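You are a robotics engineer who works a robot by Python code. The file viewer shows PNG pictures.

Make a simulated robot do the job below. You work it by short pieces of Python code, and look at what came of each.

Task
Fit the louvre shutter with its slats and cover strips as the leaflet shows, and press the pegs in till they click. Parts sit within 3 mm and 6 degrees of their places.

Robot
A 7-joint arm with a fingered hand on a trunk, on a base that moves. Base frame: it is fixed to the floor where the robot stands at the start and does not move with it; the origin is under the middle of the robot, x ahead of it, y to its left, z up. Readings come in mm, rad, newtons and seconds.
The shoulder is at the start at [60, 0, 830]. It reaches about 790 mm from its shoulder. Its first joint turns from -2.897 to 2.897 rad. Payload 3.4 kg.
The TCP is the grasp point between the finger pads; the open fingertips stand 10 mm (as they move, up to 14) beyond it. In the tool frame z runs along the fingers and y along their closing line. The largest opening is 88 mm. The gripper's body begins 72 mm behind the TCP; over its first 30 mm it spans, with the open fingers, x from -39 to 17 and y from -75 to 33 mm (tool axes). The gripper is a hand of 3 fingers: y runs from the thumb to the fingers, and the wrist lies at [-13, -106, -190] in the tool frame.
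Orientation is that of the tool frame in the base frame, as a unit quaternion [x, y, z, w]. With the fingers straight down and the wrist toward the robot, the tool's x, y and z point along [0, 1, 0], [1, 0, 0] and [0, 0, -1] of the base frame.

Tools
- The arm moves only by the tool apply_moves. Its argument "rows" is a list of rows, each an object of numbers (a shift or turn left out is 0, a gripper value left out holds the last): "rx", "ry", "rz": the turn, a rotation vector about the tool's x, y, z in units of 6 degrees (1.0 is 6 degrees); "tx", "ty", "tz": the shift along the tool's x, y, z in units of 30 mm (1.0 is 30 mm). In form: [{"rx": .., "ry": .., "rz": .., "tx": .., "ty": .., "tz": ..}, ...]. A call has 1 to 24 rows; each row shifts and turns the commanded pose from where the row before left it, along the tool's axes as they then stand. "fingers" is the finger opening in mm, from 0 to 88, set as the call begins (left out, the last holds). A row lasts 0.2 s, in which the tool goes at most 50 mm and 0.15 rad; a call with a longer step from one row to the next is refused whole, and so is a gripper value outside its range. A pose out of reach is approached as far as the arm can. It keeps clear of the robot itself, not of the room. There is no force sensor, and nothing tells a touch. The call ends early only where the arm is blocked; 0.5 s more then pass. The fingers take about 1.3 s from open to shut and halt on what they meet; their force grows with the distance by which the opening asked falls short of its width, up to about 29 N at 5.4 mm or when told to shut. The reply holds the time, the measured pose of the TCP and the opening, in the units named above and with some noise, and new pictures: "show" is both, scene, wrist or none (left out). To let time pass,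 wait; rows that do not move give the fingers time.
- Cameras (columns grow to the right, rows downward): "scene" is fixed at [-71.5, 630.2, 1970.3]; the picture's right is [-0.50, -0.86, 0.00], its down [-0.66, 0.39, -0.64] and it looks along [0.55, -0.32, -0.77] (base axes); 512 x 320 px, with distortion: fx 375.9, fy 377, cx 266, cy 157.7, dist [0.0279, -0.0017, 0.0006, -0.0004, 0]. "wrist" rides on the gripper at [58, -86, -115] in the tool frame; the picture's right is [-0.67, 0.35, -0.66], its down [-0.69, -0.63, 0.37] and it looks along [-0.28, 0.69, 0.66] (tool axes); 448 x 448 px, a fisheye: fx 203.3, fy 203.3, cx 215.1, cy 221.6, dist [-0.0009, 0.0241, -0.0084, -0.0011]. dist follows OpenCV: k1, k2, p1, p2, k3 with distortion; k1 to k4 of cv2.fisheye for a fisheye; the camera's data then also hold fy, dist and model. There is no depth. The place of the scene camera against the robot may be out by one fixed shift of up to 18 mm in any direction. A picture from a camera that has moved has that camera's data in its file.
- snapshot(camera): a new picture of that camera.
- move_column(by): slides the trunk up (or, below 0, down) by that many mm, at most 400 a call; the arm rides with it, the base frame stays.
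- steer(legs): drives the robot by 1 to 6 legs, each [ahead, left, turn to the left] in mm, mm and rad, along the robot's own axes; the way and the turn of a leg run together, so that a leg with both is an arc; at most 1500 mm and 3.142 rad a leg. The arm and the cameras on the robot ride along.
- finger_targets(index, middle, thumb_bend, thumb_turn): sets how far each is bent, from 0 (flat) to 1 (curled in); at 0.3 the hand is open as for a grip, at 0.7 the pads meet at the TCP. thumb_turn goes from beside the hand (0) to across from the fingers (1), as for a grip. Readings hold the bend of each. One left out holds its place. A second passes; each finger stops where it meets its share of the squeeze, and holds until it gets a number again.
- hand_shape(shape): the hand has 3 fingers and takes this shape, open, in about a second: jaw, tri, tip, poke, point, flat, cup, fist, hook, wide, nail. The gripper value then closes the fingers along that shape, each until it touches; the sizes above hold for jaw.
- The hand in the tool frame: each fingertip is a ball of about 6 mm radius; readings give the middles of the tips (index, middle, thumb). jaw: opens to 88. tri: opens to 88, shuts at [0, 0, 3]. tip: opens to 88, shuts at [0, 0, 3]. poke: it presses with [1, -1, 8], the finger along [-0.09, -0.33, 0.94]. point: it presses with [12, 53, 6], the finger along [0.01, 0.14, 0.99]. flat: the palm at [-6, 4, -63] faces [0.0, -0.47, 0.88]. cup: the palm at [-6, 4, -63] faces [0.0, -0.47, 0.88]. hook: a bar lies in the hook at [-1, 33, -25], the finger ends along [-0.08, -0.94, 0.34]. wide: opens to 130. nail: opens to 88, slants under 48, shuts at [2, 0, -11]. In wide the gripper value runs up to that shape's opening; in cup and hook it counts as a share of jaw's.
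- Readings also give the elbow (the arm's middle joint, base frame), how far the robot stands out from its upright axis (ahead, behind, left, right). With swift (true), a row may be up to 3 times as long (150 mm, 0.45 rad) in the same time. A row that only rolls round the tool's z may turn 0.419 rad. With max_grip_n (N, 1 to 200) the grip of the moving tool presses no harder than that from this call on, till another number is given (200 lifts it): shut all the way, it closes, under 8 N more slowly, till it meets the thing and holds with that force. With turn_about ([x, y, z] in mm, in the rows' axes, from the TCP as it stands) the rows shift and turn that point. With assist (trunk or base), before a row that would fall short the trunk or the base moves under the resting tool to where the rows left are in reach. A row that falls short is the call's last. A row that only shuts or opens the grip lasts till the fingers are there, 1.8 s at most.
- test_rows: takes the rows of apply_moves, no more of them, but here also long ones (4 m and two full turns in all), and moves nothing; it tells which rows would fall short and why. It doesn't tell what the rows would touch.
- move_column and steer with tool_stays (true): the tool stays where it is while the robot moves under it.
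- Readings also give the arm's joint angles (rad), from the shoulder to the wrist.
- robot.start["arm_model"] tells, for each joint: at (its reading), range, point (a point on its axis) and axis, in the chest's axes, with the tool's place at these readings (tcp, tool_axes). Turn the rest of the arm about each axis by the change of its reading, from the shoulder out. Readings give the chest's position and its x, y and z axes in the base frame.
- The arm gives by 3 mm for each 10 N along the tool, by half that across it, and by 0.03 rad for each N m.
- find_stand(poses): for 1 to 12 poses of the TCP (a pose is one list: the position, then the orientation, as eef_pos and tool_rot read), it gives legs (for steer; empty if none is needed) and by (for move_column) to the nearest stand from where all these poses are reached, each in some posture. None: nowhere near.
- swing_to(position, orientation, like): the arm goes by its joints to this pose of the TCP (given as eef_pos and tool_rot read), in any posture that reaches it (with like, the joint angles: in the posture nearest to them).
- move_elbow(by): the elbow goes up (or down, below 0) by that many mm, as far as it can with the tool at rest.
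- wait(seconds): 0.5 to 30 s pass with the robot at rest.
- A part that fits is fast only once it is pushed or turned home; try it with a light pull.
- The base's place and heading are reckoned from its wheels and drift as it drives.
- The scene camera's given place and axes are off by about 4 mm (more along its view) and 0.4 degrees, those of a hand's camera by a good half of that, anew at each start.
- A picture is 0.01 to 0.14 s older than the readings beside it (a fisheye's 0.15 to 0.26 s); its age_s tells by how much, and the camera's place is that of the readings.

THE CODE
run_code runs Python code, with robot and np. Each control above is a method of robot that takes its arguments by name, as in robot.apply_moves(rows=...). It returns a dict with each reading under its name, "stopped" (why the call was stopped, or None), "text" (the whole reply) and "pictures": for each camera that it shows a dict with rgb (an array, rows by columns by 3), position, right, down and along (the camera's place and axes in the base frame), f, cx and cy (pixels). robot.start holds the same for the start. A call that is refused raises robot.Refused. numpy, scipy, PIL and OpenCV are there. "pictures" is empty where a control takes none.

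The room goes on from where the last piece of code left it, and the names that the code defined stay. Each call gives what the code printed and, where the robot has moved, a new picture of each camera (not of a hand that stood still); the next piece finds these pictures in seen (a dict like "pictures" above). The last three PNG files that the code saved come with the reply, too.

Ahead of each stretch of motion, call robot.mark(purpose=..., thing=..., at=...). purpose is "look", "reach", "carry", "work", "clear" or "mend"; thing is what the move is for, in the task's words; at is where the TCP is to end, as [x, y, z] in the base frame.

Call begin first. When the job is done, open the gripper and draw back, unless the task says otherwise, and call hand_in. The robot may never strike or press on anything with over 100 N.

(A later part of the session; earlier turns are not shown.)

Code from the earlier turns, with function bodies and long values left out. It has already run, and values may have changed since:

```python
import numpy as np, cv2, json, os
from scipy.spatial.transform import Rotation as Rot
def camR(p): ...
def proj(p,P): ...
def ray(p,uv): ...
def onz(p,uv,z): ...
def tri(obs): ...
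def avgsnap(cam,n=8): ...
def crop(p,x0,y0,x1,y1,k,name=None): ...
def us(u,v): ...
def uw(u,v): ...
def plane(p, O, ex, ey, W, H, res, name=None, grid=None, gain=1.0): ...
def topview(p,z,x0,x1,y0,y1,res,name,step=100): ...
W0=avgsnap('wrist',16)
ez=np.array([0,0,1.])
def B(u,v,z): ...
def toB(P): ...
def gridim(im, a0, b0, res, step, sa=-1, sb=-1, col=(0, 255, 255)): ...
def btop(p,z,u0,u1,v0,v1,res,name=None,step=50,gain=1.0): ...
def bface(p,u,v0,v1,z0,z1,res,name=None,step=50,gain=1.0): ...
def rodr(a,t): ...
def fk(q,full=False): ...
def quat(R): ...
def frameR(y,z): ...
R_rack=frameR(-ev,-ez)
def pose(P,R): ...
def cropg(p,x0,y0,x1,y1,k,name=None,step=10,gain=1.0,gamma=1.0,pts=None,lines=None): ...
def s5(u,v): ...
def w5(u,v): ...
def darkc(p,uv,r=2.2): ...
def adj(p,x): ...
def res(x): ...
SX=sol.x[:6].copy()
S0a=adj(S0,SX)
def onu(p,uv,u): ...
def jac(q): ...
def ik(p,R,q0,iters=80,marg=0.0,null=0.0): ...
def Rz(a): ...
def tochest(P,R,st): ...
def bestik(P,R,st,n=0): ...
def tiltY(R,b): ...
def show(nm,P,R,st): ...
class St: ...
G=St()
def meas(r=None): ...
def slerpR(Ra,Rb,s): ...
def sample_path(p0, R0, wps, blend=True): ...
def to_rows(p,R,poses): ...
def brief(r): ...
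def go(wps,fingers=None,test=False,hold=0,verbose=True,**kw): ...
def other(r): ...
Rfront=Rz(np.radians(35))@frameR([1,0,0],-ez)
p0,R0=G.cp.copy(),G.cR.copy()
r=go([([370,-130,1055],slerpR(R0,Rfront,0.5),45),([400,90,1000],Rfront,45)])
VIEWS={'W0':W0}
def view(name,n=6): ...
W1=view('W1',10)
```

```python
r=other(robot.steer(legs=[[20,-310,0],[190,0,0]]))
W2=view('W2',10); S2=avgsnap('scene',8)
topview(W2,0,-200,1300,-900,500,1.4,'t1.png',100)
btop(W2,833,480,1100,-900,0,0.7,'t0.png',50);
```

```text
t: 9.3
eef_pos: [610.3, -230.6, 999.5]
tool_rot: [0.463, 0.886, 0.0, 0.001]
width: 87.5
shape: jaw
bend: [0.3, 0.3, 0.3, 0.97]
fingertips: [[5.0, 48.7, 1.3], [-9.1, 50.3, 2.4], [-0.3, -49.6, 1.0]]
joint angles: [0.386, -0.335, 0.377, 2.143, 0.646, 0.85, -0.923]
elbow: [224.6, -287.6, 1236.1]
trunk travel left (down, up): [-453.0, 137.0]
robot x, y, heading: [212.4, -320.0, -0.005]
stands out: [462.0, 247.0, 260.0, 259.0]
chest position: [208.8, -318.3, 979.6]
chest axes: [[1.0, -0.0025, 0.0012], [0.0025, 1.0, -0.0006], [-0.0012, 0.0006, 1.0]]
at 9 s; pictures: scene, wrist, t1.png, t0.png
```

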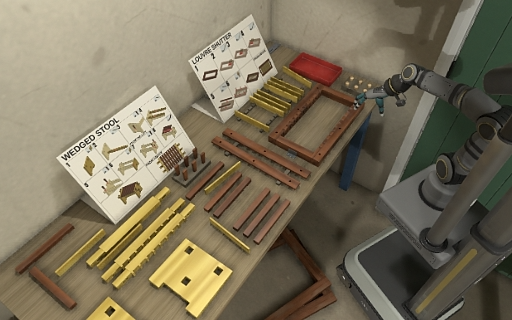

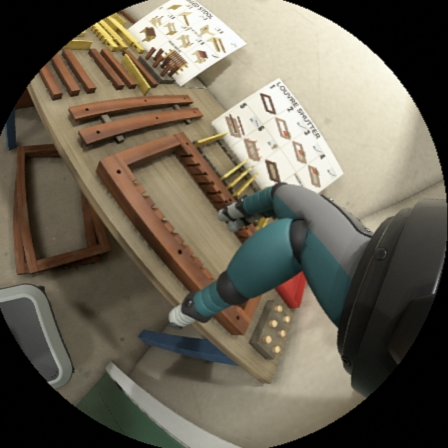

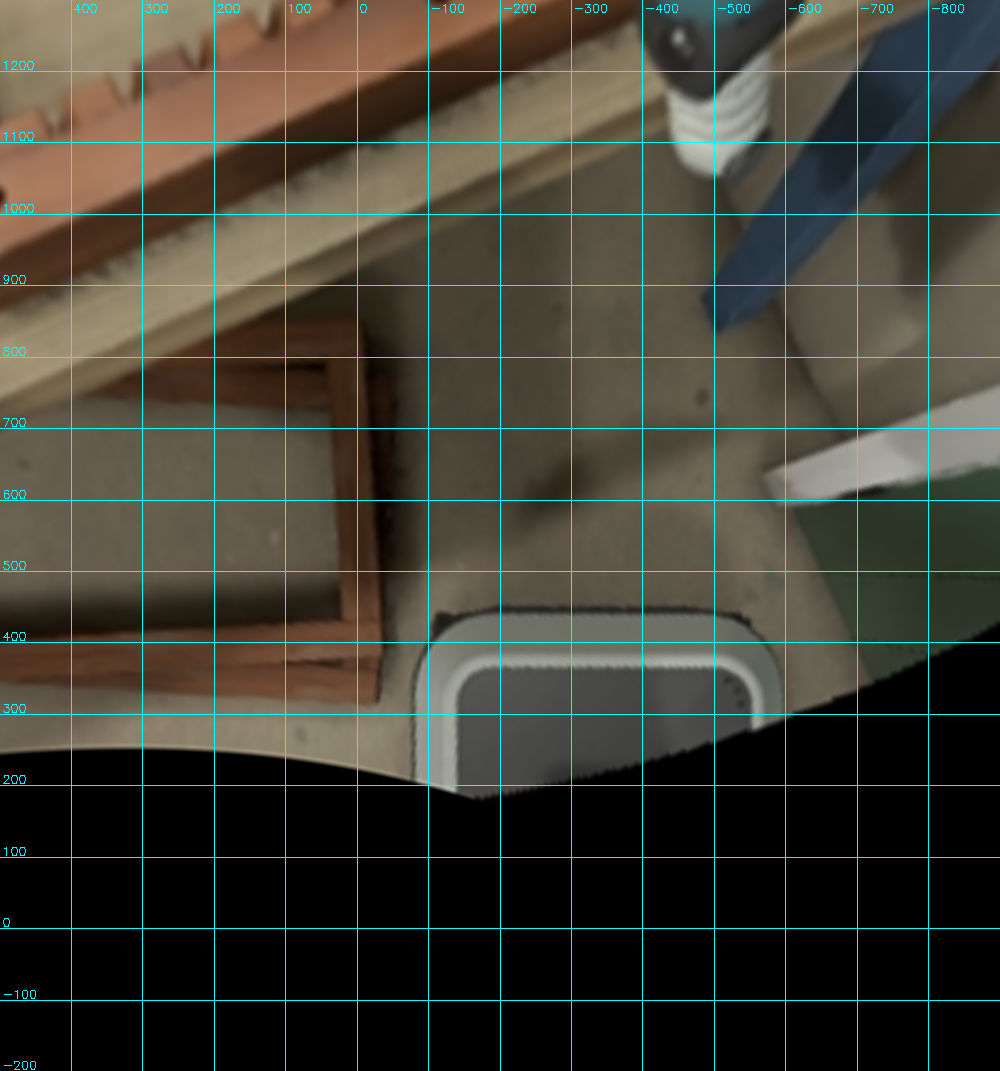

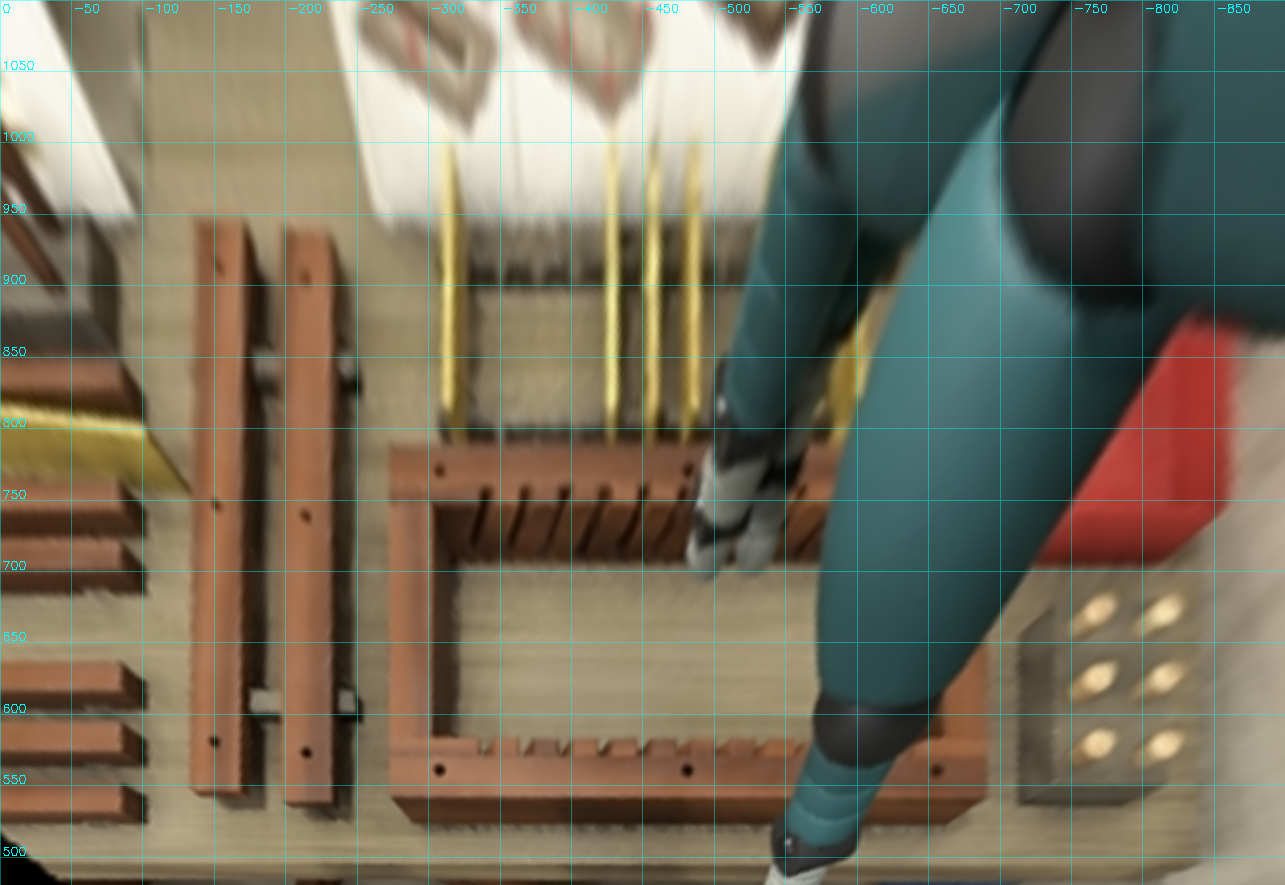

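```python
S2a=adj(S2,SX)
def rect(x,y,h,a,b,z):
    return [np.array([x,y,z])+Rz(h)@np.array([i,j,0]) for i,j in ((a,b),(a,-b),(-a,-b),(-a,b),(a,b))]
cropg(S2a,300,160,512,320,6,'s0.png',gamma=0.6,lines=[rect(210,-320,0,245,237,0),(rect(210,-320,0,245,260,0),(255,0,0))]);
cropg(W2,0,240,200,440,6,'w0.png',gamma=0.6,lines=[rect(210,-320,0,245,237,0),(rect(210,-320,0,245,260,0),(255,0,0))]);
cropg(W1,0,240,200,440,6,'w1.png',gamma=0.6,lines=[rect(0,0,0,245,237,0),(rect(0,0,0,245,260,0),(255,0,0))]);
```

```text
at 9 s; pictures: s0.png, w0.png, w1.png
```

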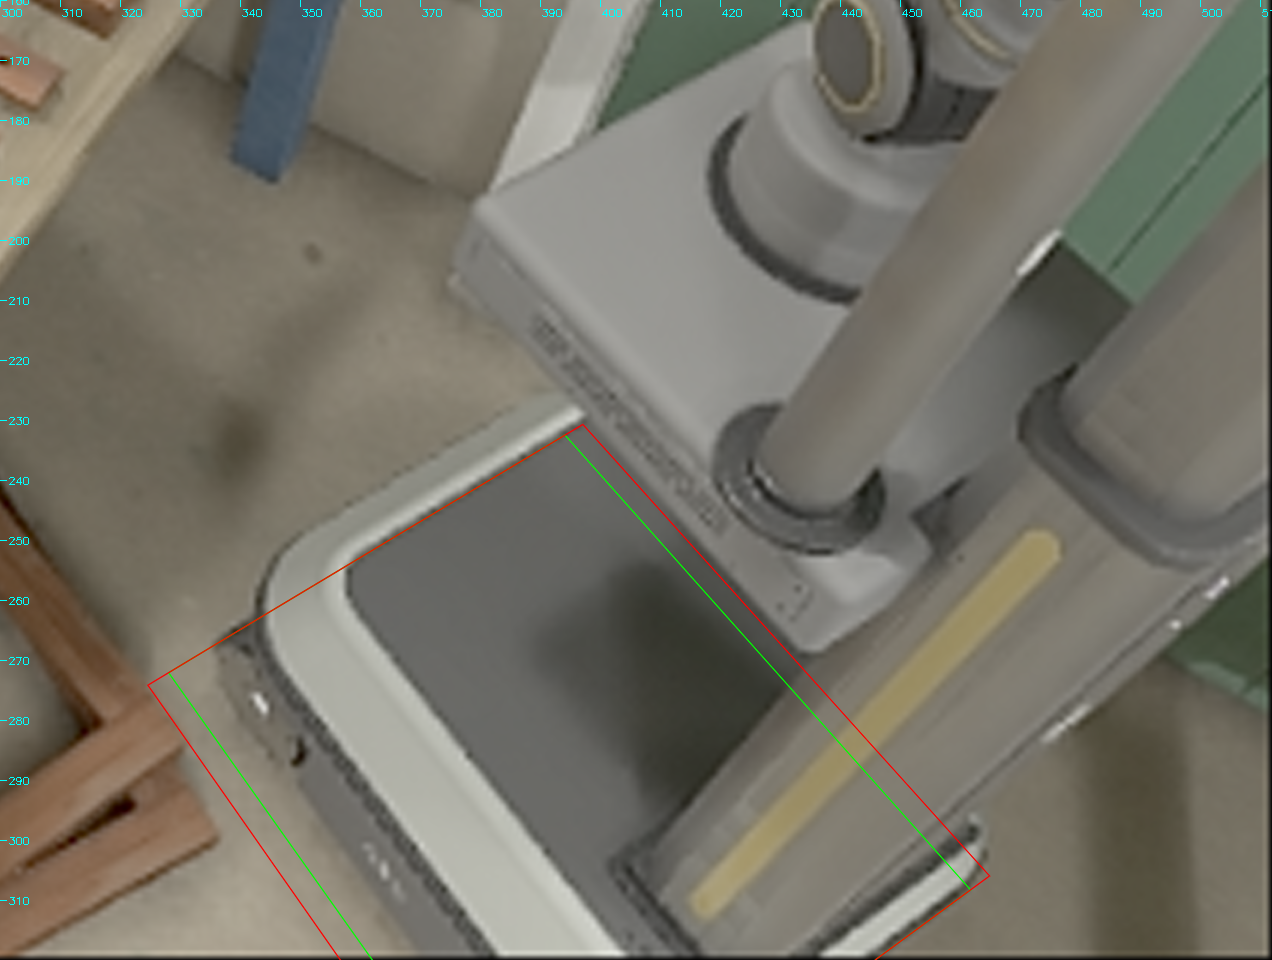

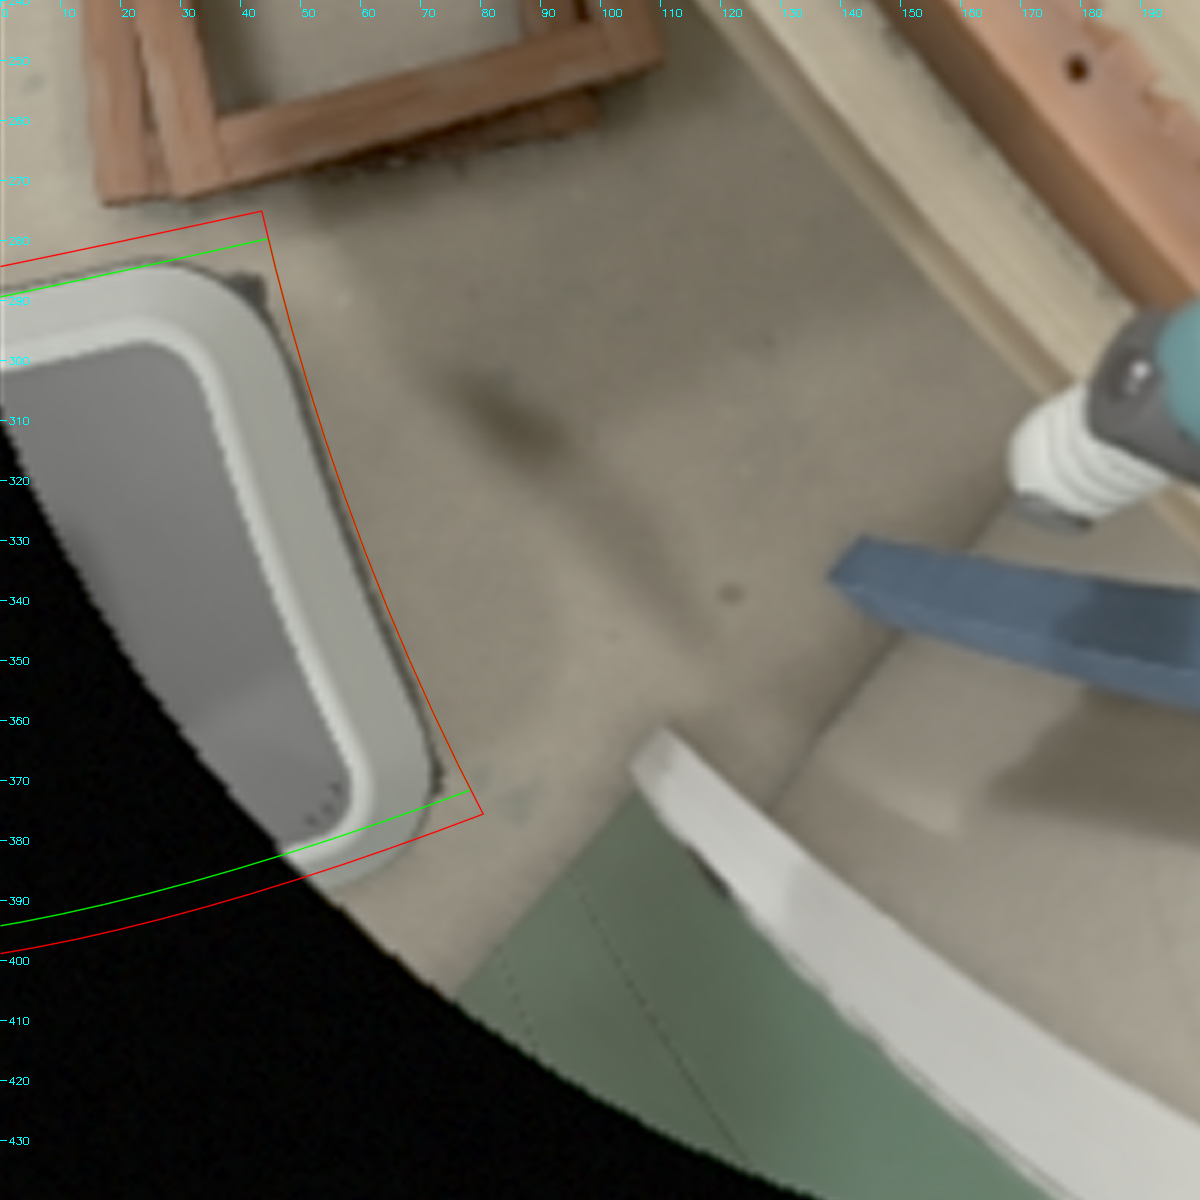

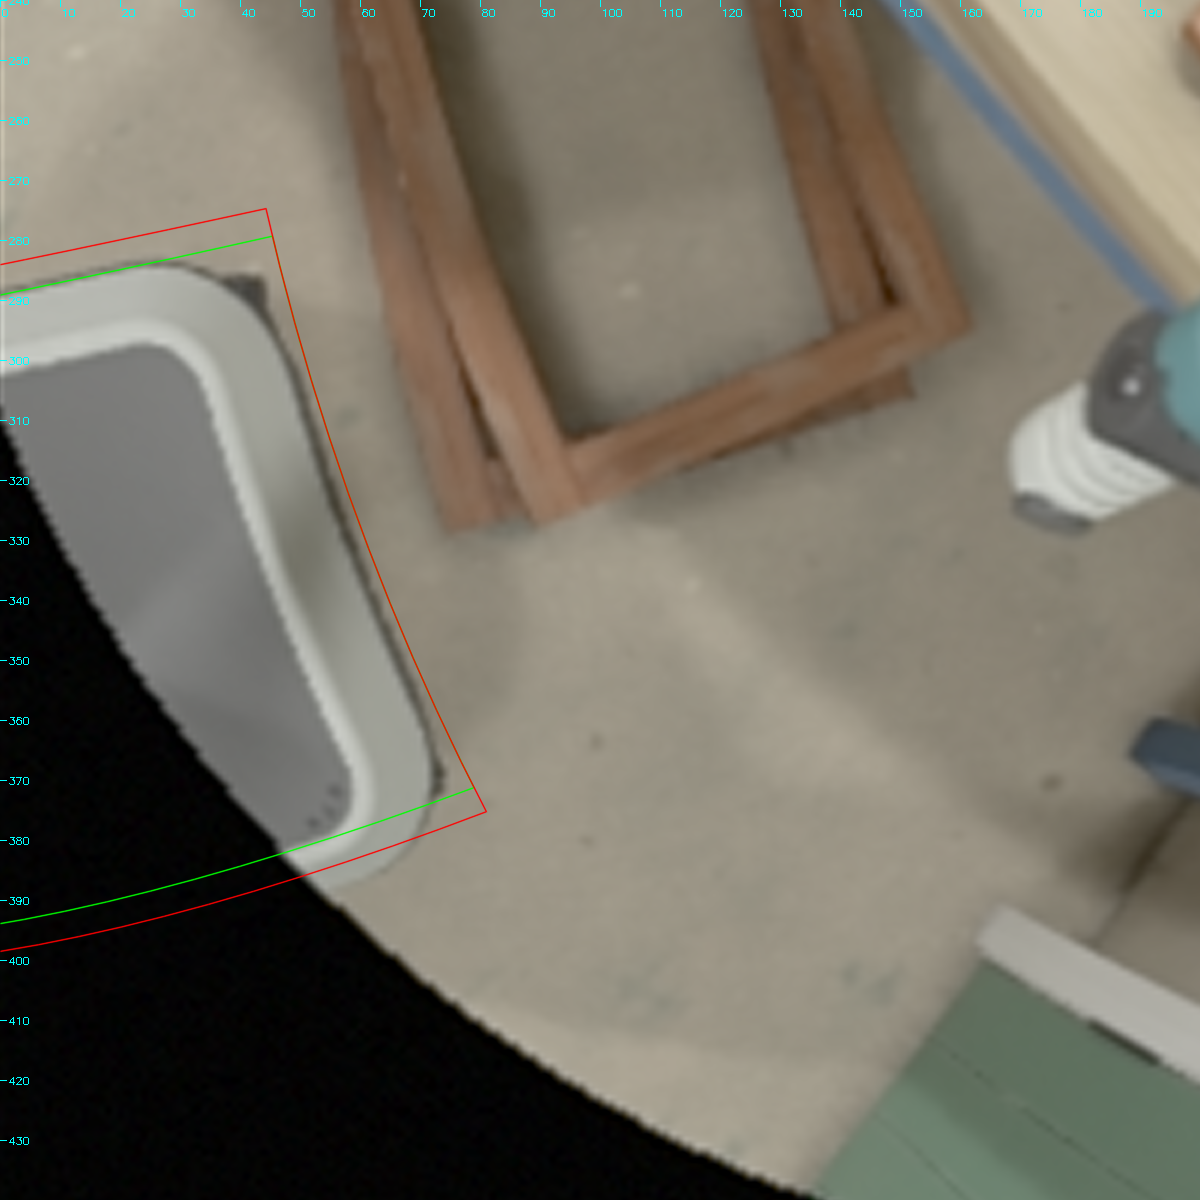

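```python
Sx=dict(S2a); Sx['position']=S2a['position']-np.array([209.5,-318.5,150])
print(tri([(S0a,s5(447,866)),(Sx,np.array([300+479/6,160+206/6]))]))
print(tri([(S0a,s5(443,905)),(Sx,np.array([300+450/6,160+283/6]))]))
TL=B(1151.5,-245,1061.5);TR=B(1151,-666,1061.5);BL=B(1000,-245,800)
ex=(TR-TL);Wd=np.linalg.norm(ex);ex/=Wd;ey=BL-TL;Hd=np.linalg.norm(ey);ey/=Hd
def leaf(p,name,res=0.35): return plane(p,TL-15*ex-15*ey,ex,ey,Wd+30,Hd+30,res,name)
leaf(W2,'l0.png');
```

```text
(array([167.18193367, 187.54730109, 663.7803449 ]), [array([-0.07, -0.03]), array([0.07, 0.03])])
(array([169.26754891, 173.83308894, 559.33874719]), [array([-0.97, -0.45]), array([0.93, 0.34])])
at 9 s; pictures: l0.png
```

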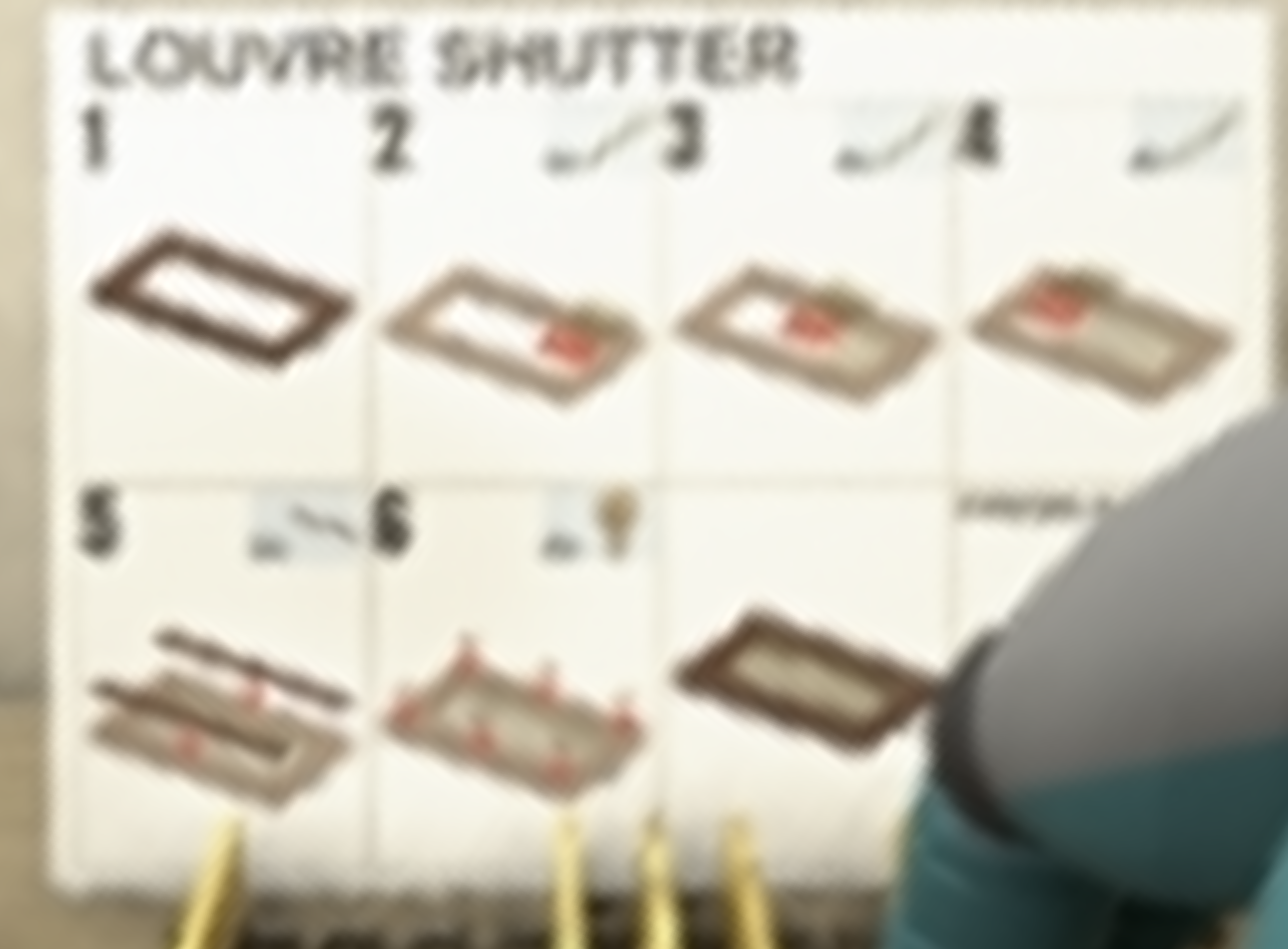

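```python
robot.mark(purpose='reach',thing='slats in the rack',at=[808,-217,1000])
r=other(robot.steer(legs=[[196,13,0.0]]))
W3=view('W3',12); S3=avgsnap('scene',8)
btop(W3,833,480,1100,-900,0,0.7,'t0.png',50);
leaf(W3,'l0.png');
cropg(W3,0,0,448,448,2.5,'w0.png',step=20);
```

```text
t: 11.1
eef_pos: [815.0, -219.3, 998.8]
tool_rot: [0.466, 0.885, -0.001, 0.0]
width: 87.5
shape: jaw
bend: [0.3, 0.3, 0.3, 0.97]
fingertips: [[5.0, 48.7, 1.3], [-9.1, 50.3, 2.4], [-0.3, -49.6, 1.0]]
joint angles: [0.386, -0.335, 0.377, 2.145, 0.646, 0.848, -0.923]
elbow: [427.0, -273.5, 1234.8]
trunk travel left (down, up): [-453.0, 137.0]
robot x, y, heading: [413.2, -306.5, -0.005]
stands out: [463.0, 254.0, 267.0, 268.0]
chest position: [412.7, -306.6, 980.2]
chest axes: [[1.0, -0.0063, 0.0004], [0.0063, 1.0, -0.0007], [-0.0004, 0.0007, 1.0]]
at 11 s; pictures: scene, wrist, t0.png, l0.png, w0.png
```

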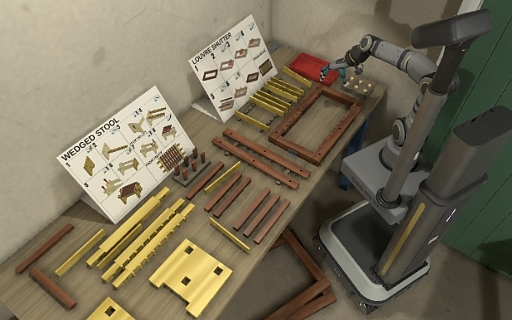

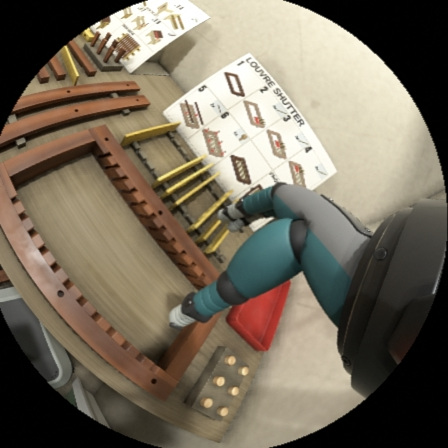

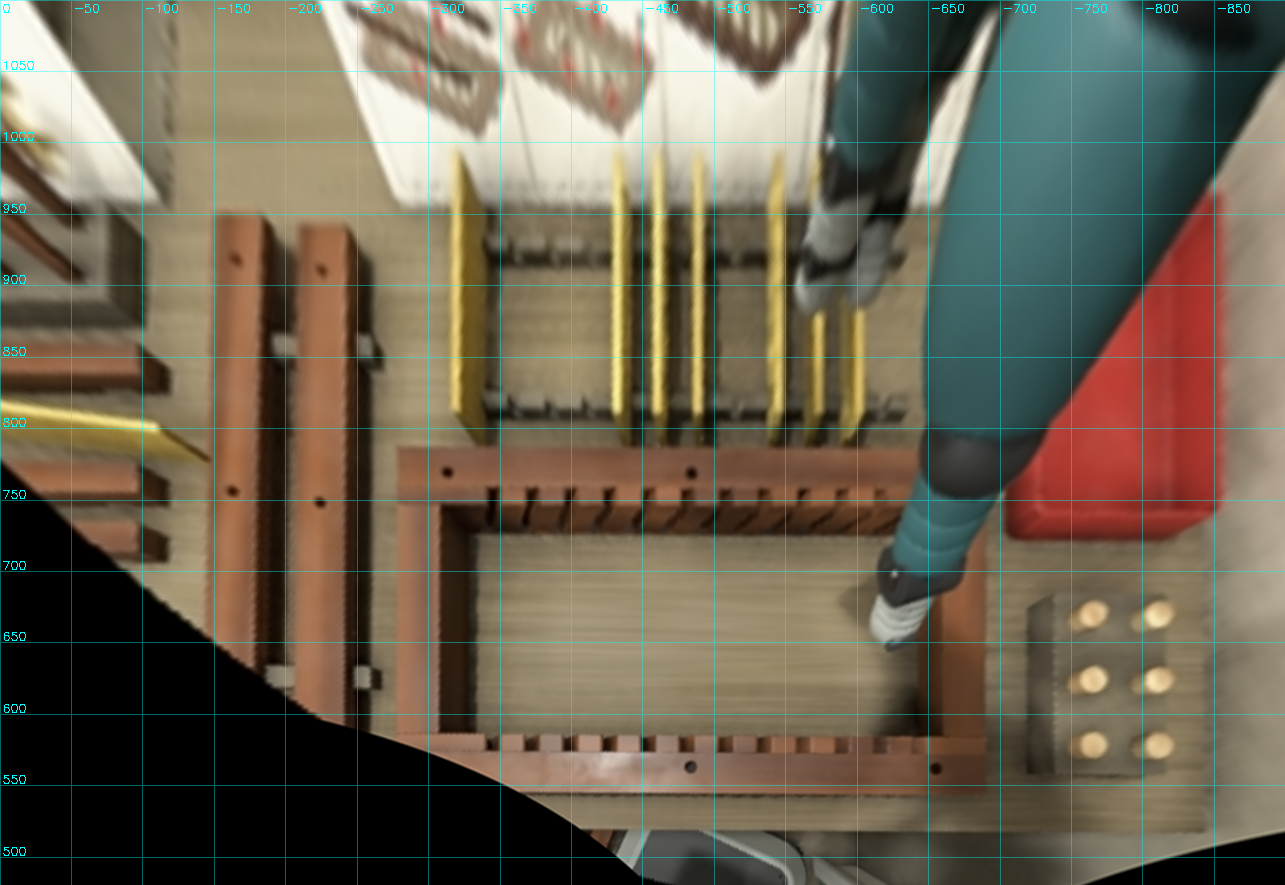

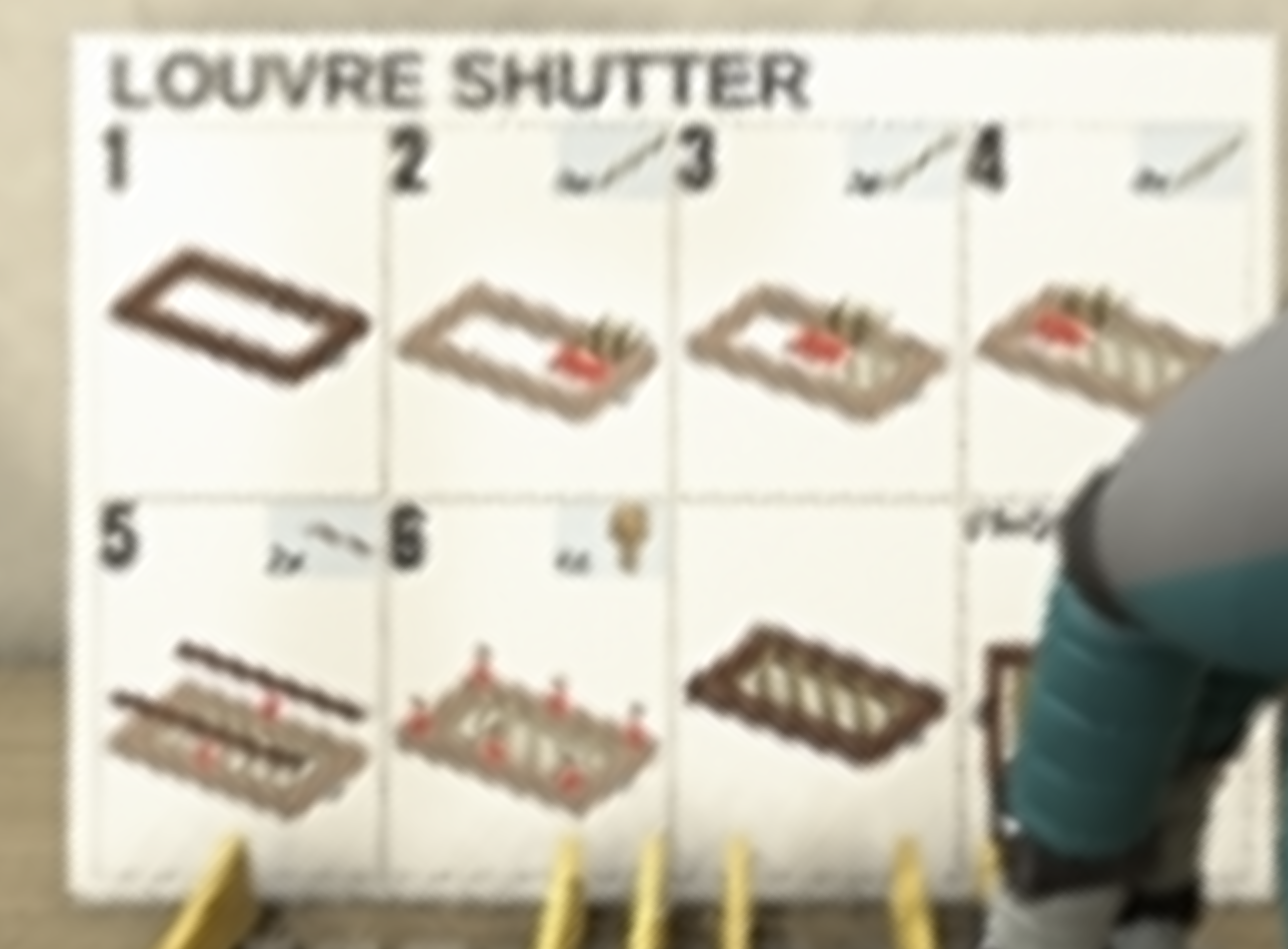

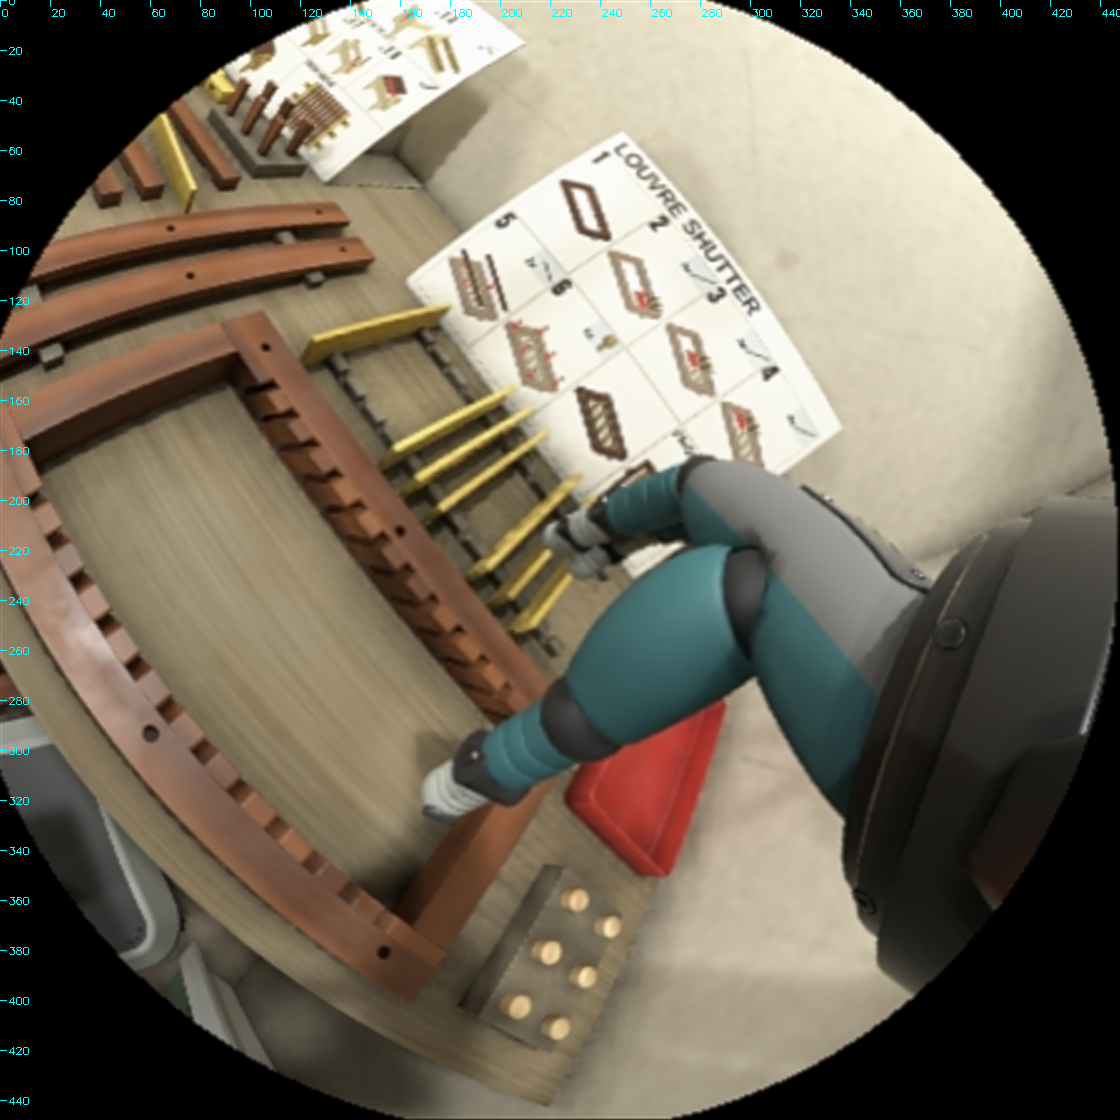

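```python
Rg=tiltY(R_rack,20)
pre=B(868,-322,905)
pa,Ra=G.cp.copy(),G.cR.copy()
mid=(pa+pre)/2; Rm=slerpR(Ra,Rg,0.5)
go([(mid,Rm,40),(pre,Rg,40),(B(868,-322,830),Rg,40)],test=True)
robot.mark(purpose='reach',thing='slat',at=B(868,-322,830).tolist())
r=go([(mid,Rm,40)],fingers=26)
W4=view('W4',10)
btop(W4,833,480,1100,-900,0,0.7,'t0.png',50);
cropg(W4,0,0,448,448,2.5,'w0.png',step=20);
print(r['text'])
```

```text
16 every row is in reach
fingertips at the last pose, as now bent (base frame): [[948.0, 30.0, 831.0], [937.0, 24.0, 826.0], [902.0, 118.0, 831.0]]
t=13.1 pos=[868.4 -72.2 953.8] B=[ 758.  -429.8  953.8] w=25.7 q=[1.145, -0.646, 1.529, 1.953, 0.405, 0.578, 0.646] elbow=[443.2, -150.5, 1187.5] stop=None err [0.1 1.7 1.9] [ 0.001 -0.001 -0.002]
t: 13.1
eef_pos: [868.4, -72.2, 953.8]
tool_rot: [0.79, 0.605, 0.094, -0.021]
width: 25.7
shape: jaw
bend: [0.59, 0.58, 0.59, 1.0]
fingertips: [[5.2, 18.9, 3.0], [-8.9, 19.3, 2.5], [0.4, -19.5, 2.8]]
joint angles: [1.145, -0.646, 1.529, 1.953, 0.405, 0.578, 0.646]
elbow: [443.2, -150.5, 1187.5]
joints allow a turn about the tool's z of: [1.92, -0.698]
trunk travel left (down, up): [-453.0, 137.0]
robot x, y, heading: [413.1, -306.5, -0.005]
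stands out: [499.0, 254.0, 322.0, 268.0]
chest position: [413.3, -307.1, 979.2]
chest axes: [[1.0, -0.0063, 0.0006], [0.0063, 1.0, -0.0011], [-0.0006, 0.0011, 1.0]]
at 13 s; pictures: scene, wrist, t0.png, w0.png
```

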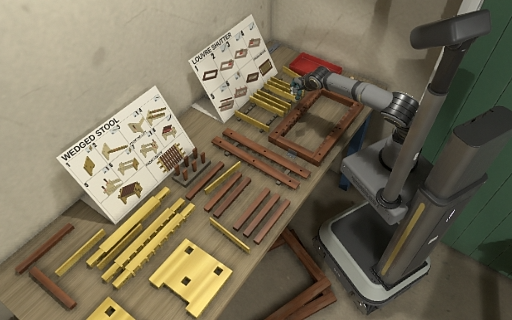

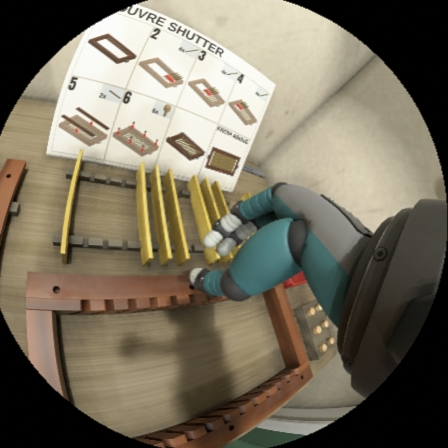

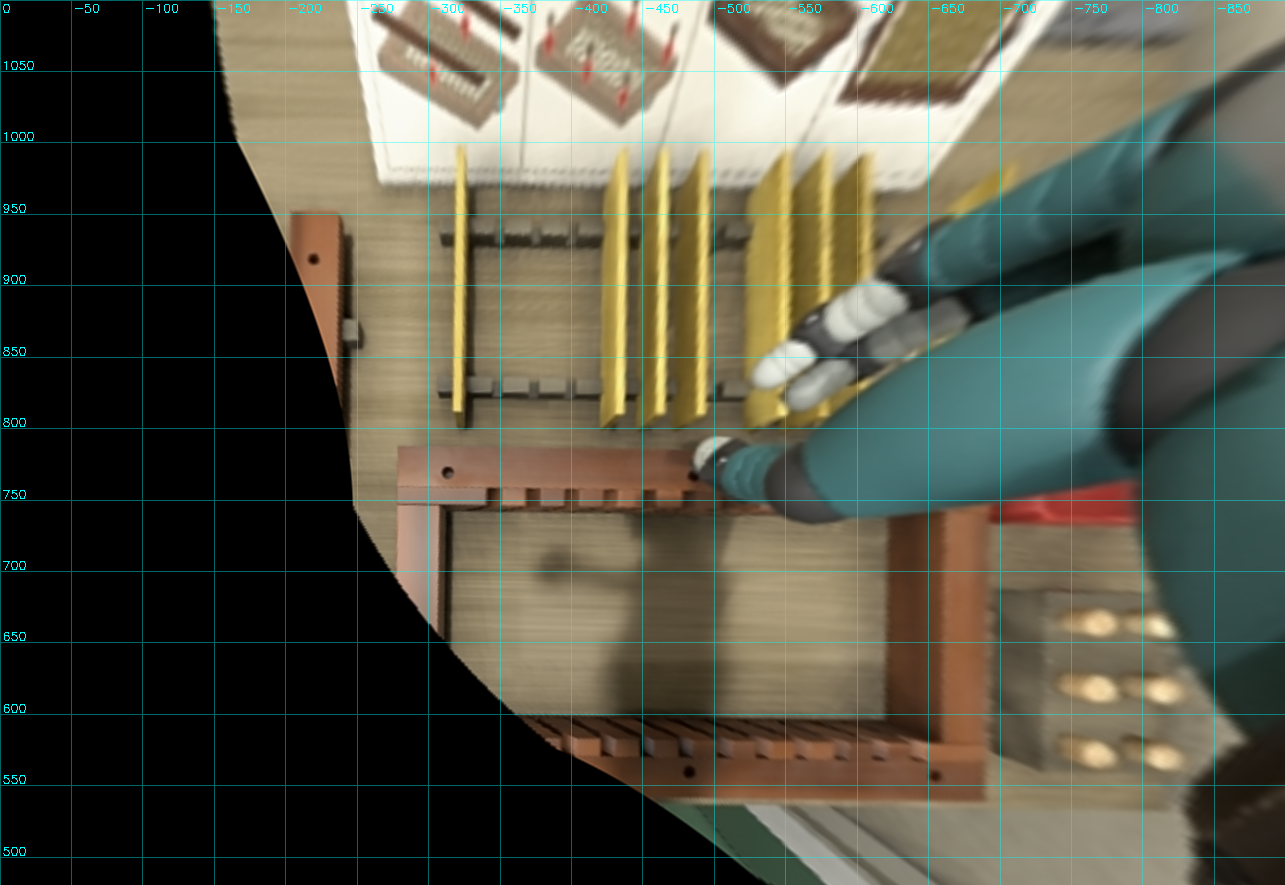

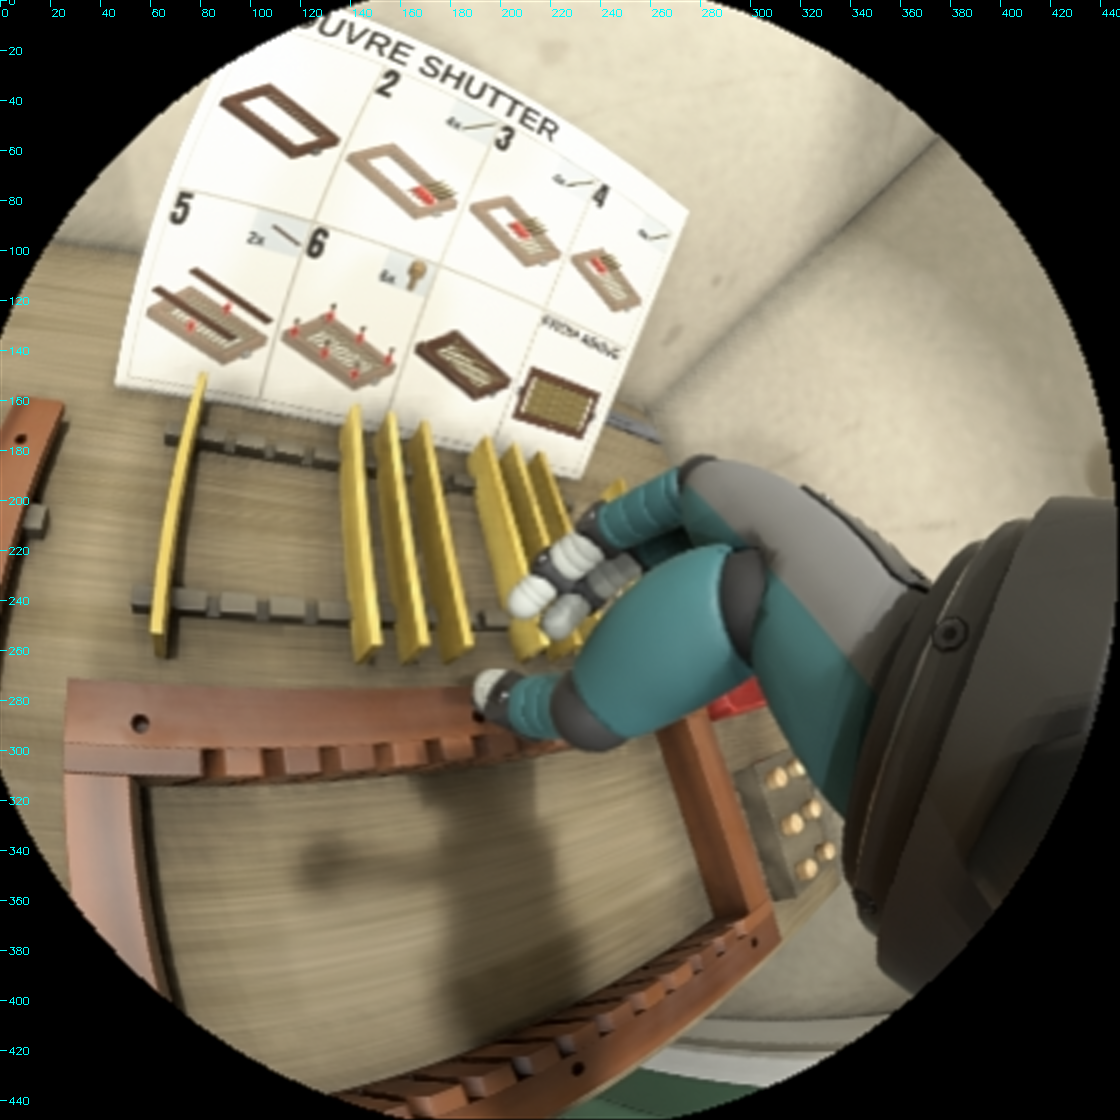

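```python
r=go([(pre,Rg,40)])
W5=view('W5',10)
btop(W5,836,480,1100,-900,-100,0.7,'t0.png',50);
cropg(W5,0,0,448,448,2.5,'w0.png',step=20);
leaf(W4,'l0.png');
print(r['text'])
```

```text
t=15.1 pos=[923.1  72.3 907. ] B=[ 868.3 -321.6  907. ] w=26.2 q=[1.881, -1.33, 1.716, 0.607, 0.609, 1.524, 1.885] elbow=[582.8, -76.6, 1039.0] stop=None err [0.3 0.4 2. ] [-0.004 -0.002 -0.006]
t: 15.1
eef_pos: [923.1, 72.3, 907.0]
tool_rot: [0.962, 0.209, 0.171, -0.035]
width: 26.2
shape: jaw
bend: [0.59, 0.59, 0.58, 1.0]
fingertips: [[5.2, 18.9, 3.0], [-8.9, 19.3, 2.5], [0.4, -19.8, 2.8]]
joint angles: [1.881, -1.33, 1.716, 0.607, 0.609, 1.524, 1.885]
elbow: [582.8, -76.6, 1039.0]
joints allow a turn about the tool's z of: [0.0, -1.571]
trunk travel left (down, up): [-453.0, 137.0]
robot x, y, heading: [413.1, -306.5, -0.005]
stands out: [531.0, 254.0, 507.0, 268.0]
chest position: [413.5, -306.8, 979.2]
chest axes: [[1.0, -0.0062, 0.0004], [0.0062, 1.0, -0.0014], [-0.0004, 0.0014, 1.0]]
at 15 s; pictures: scene, wrist, t0.png, w0.png, l0.png
```

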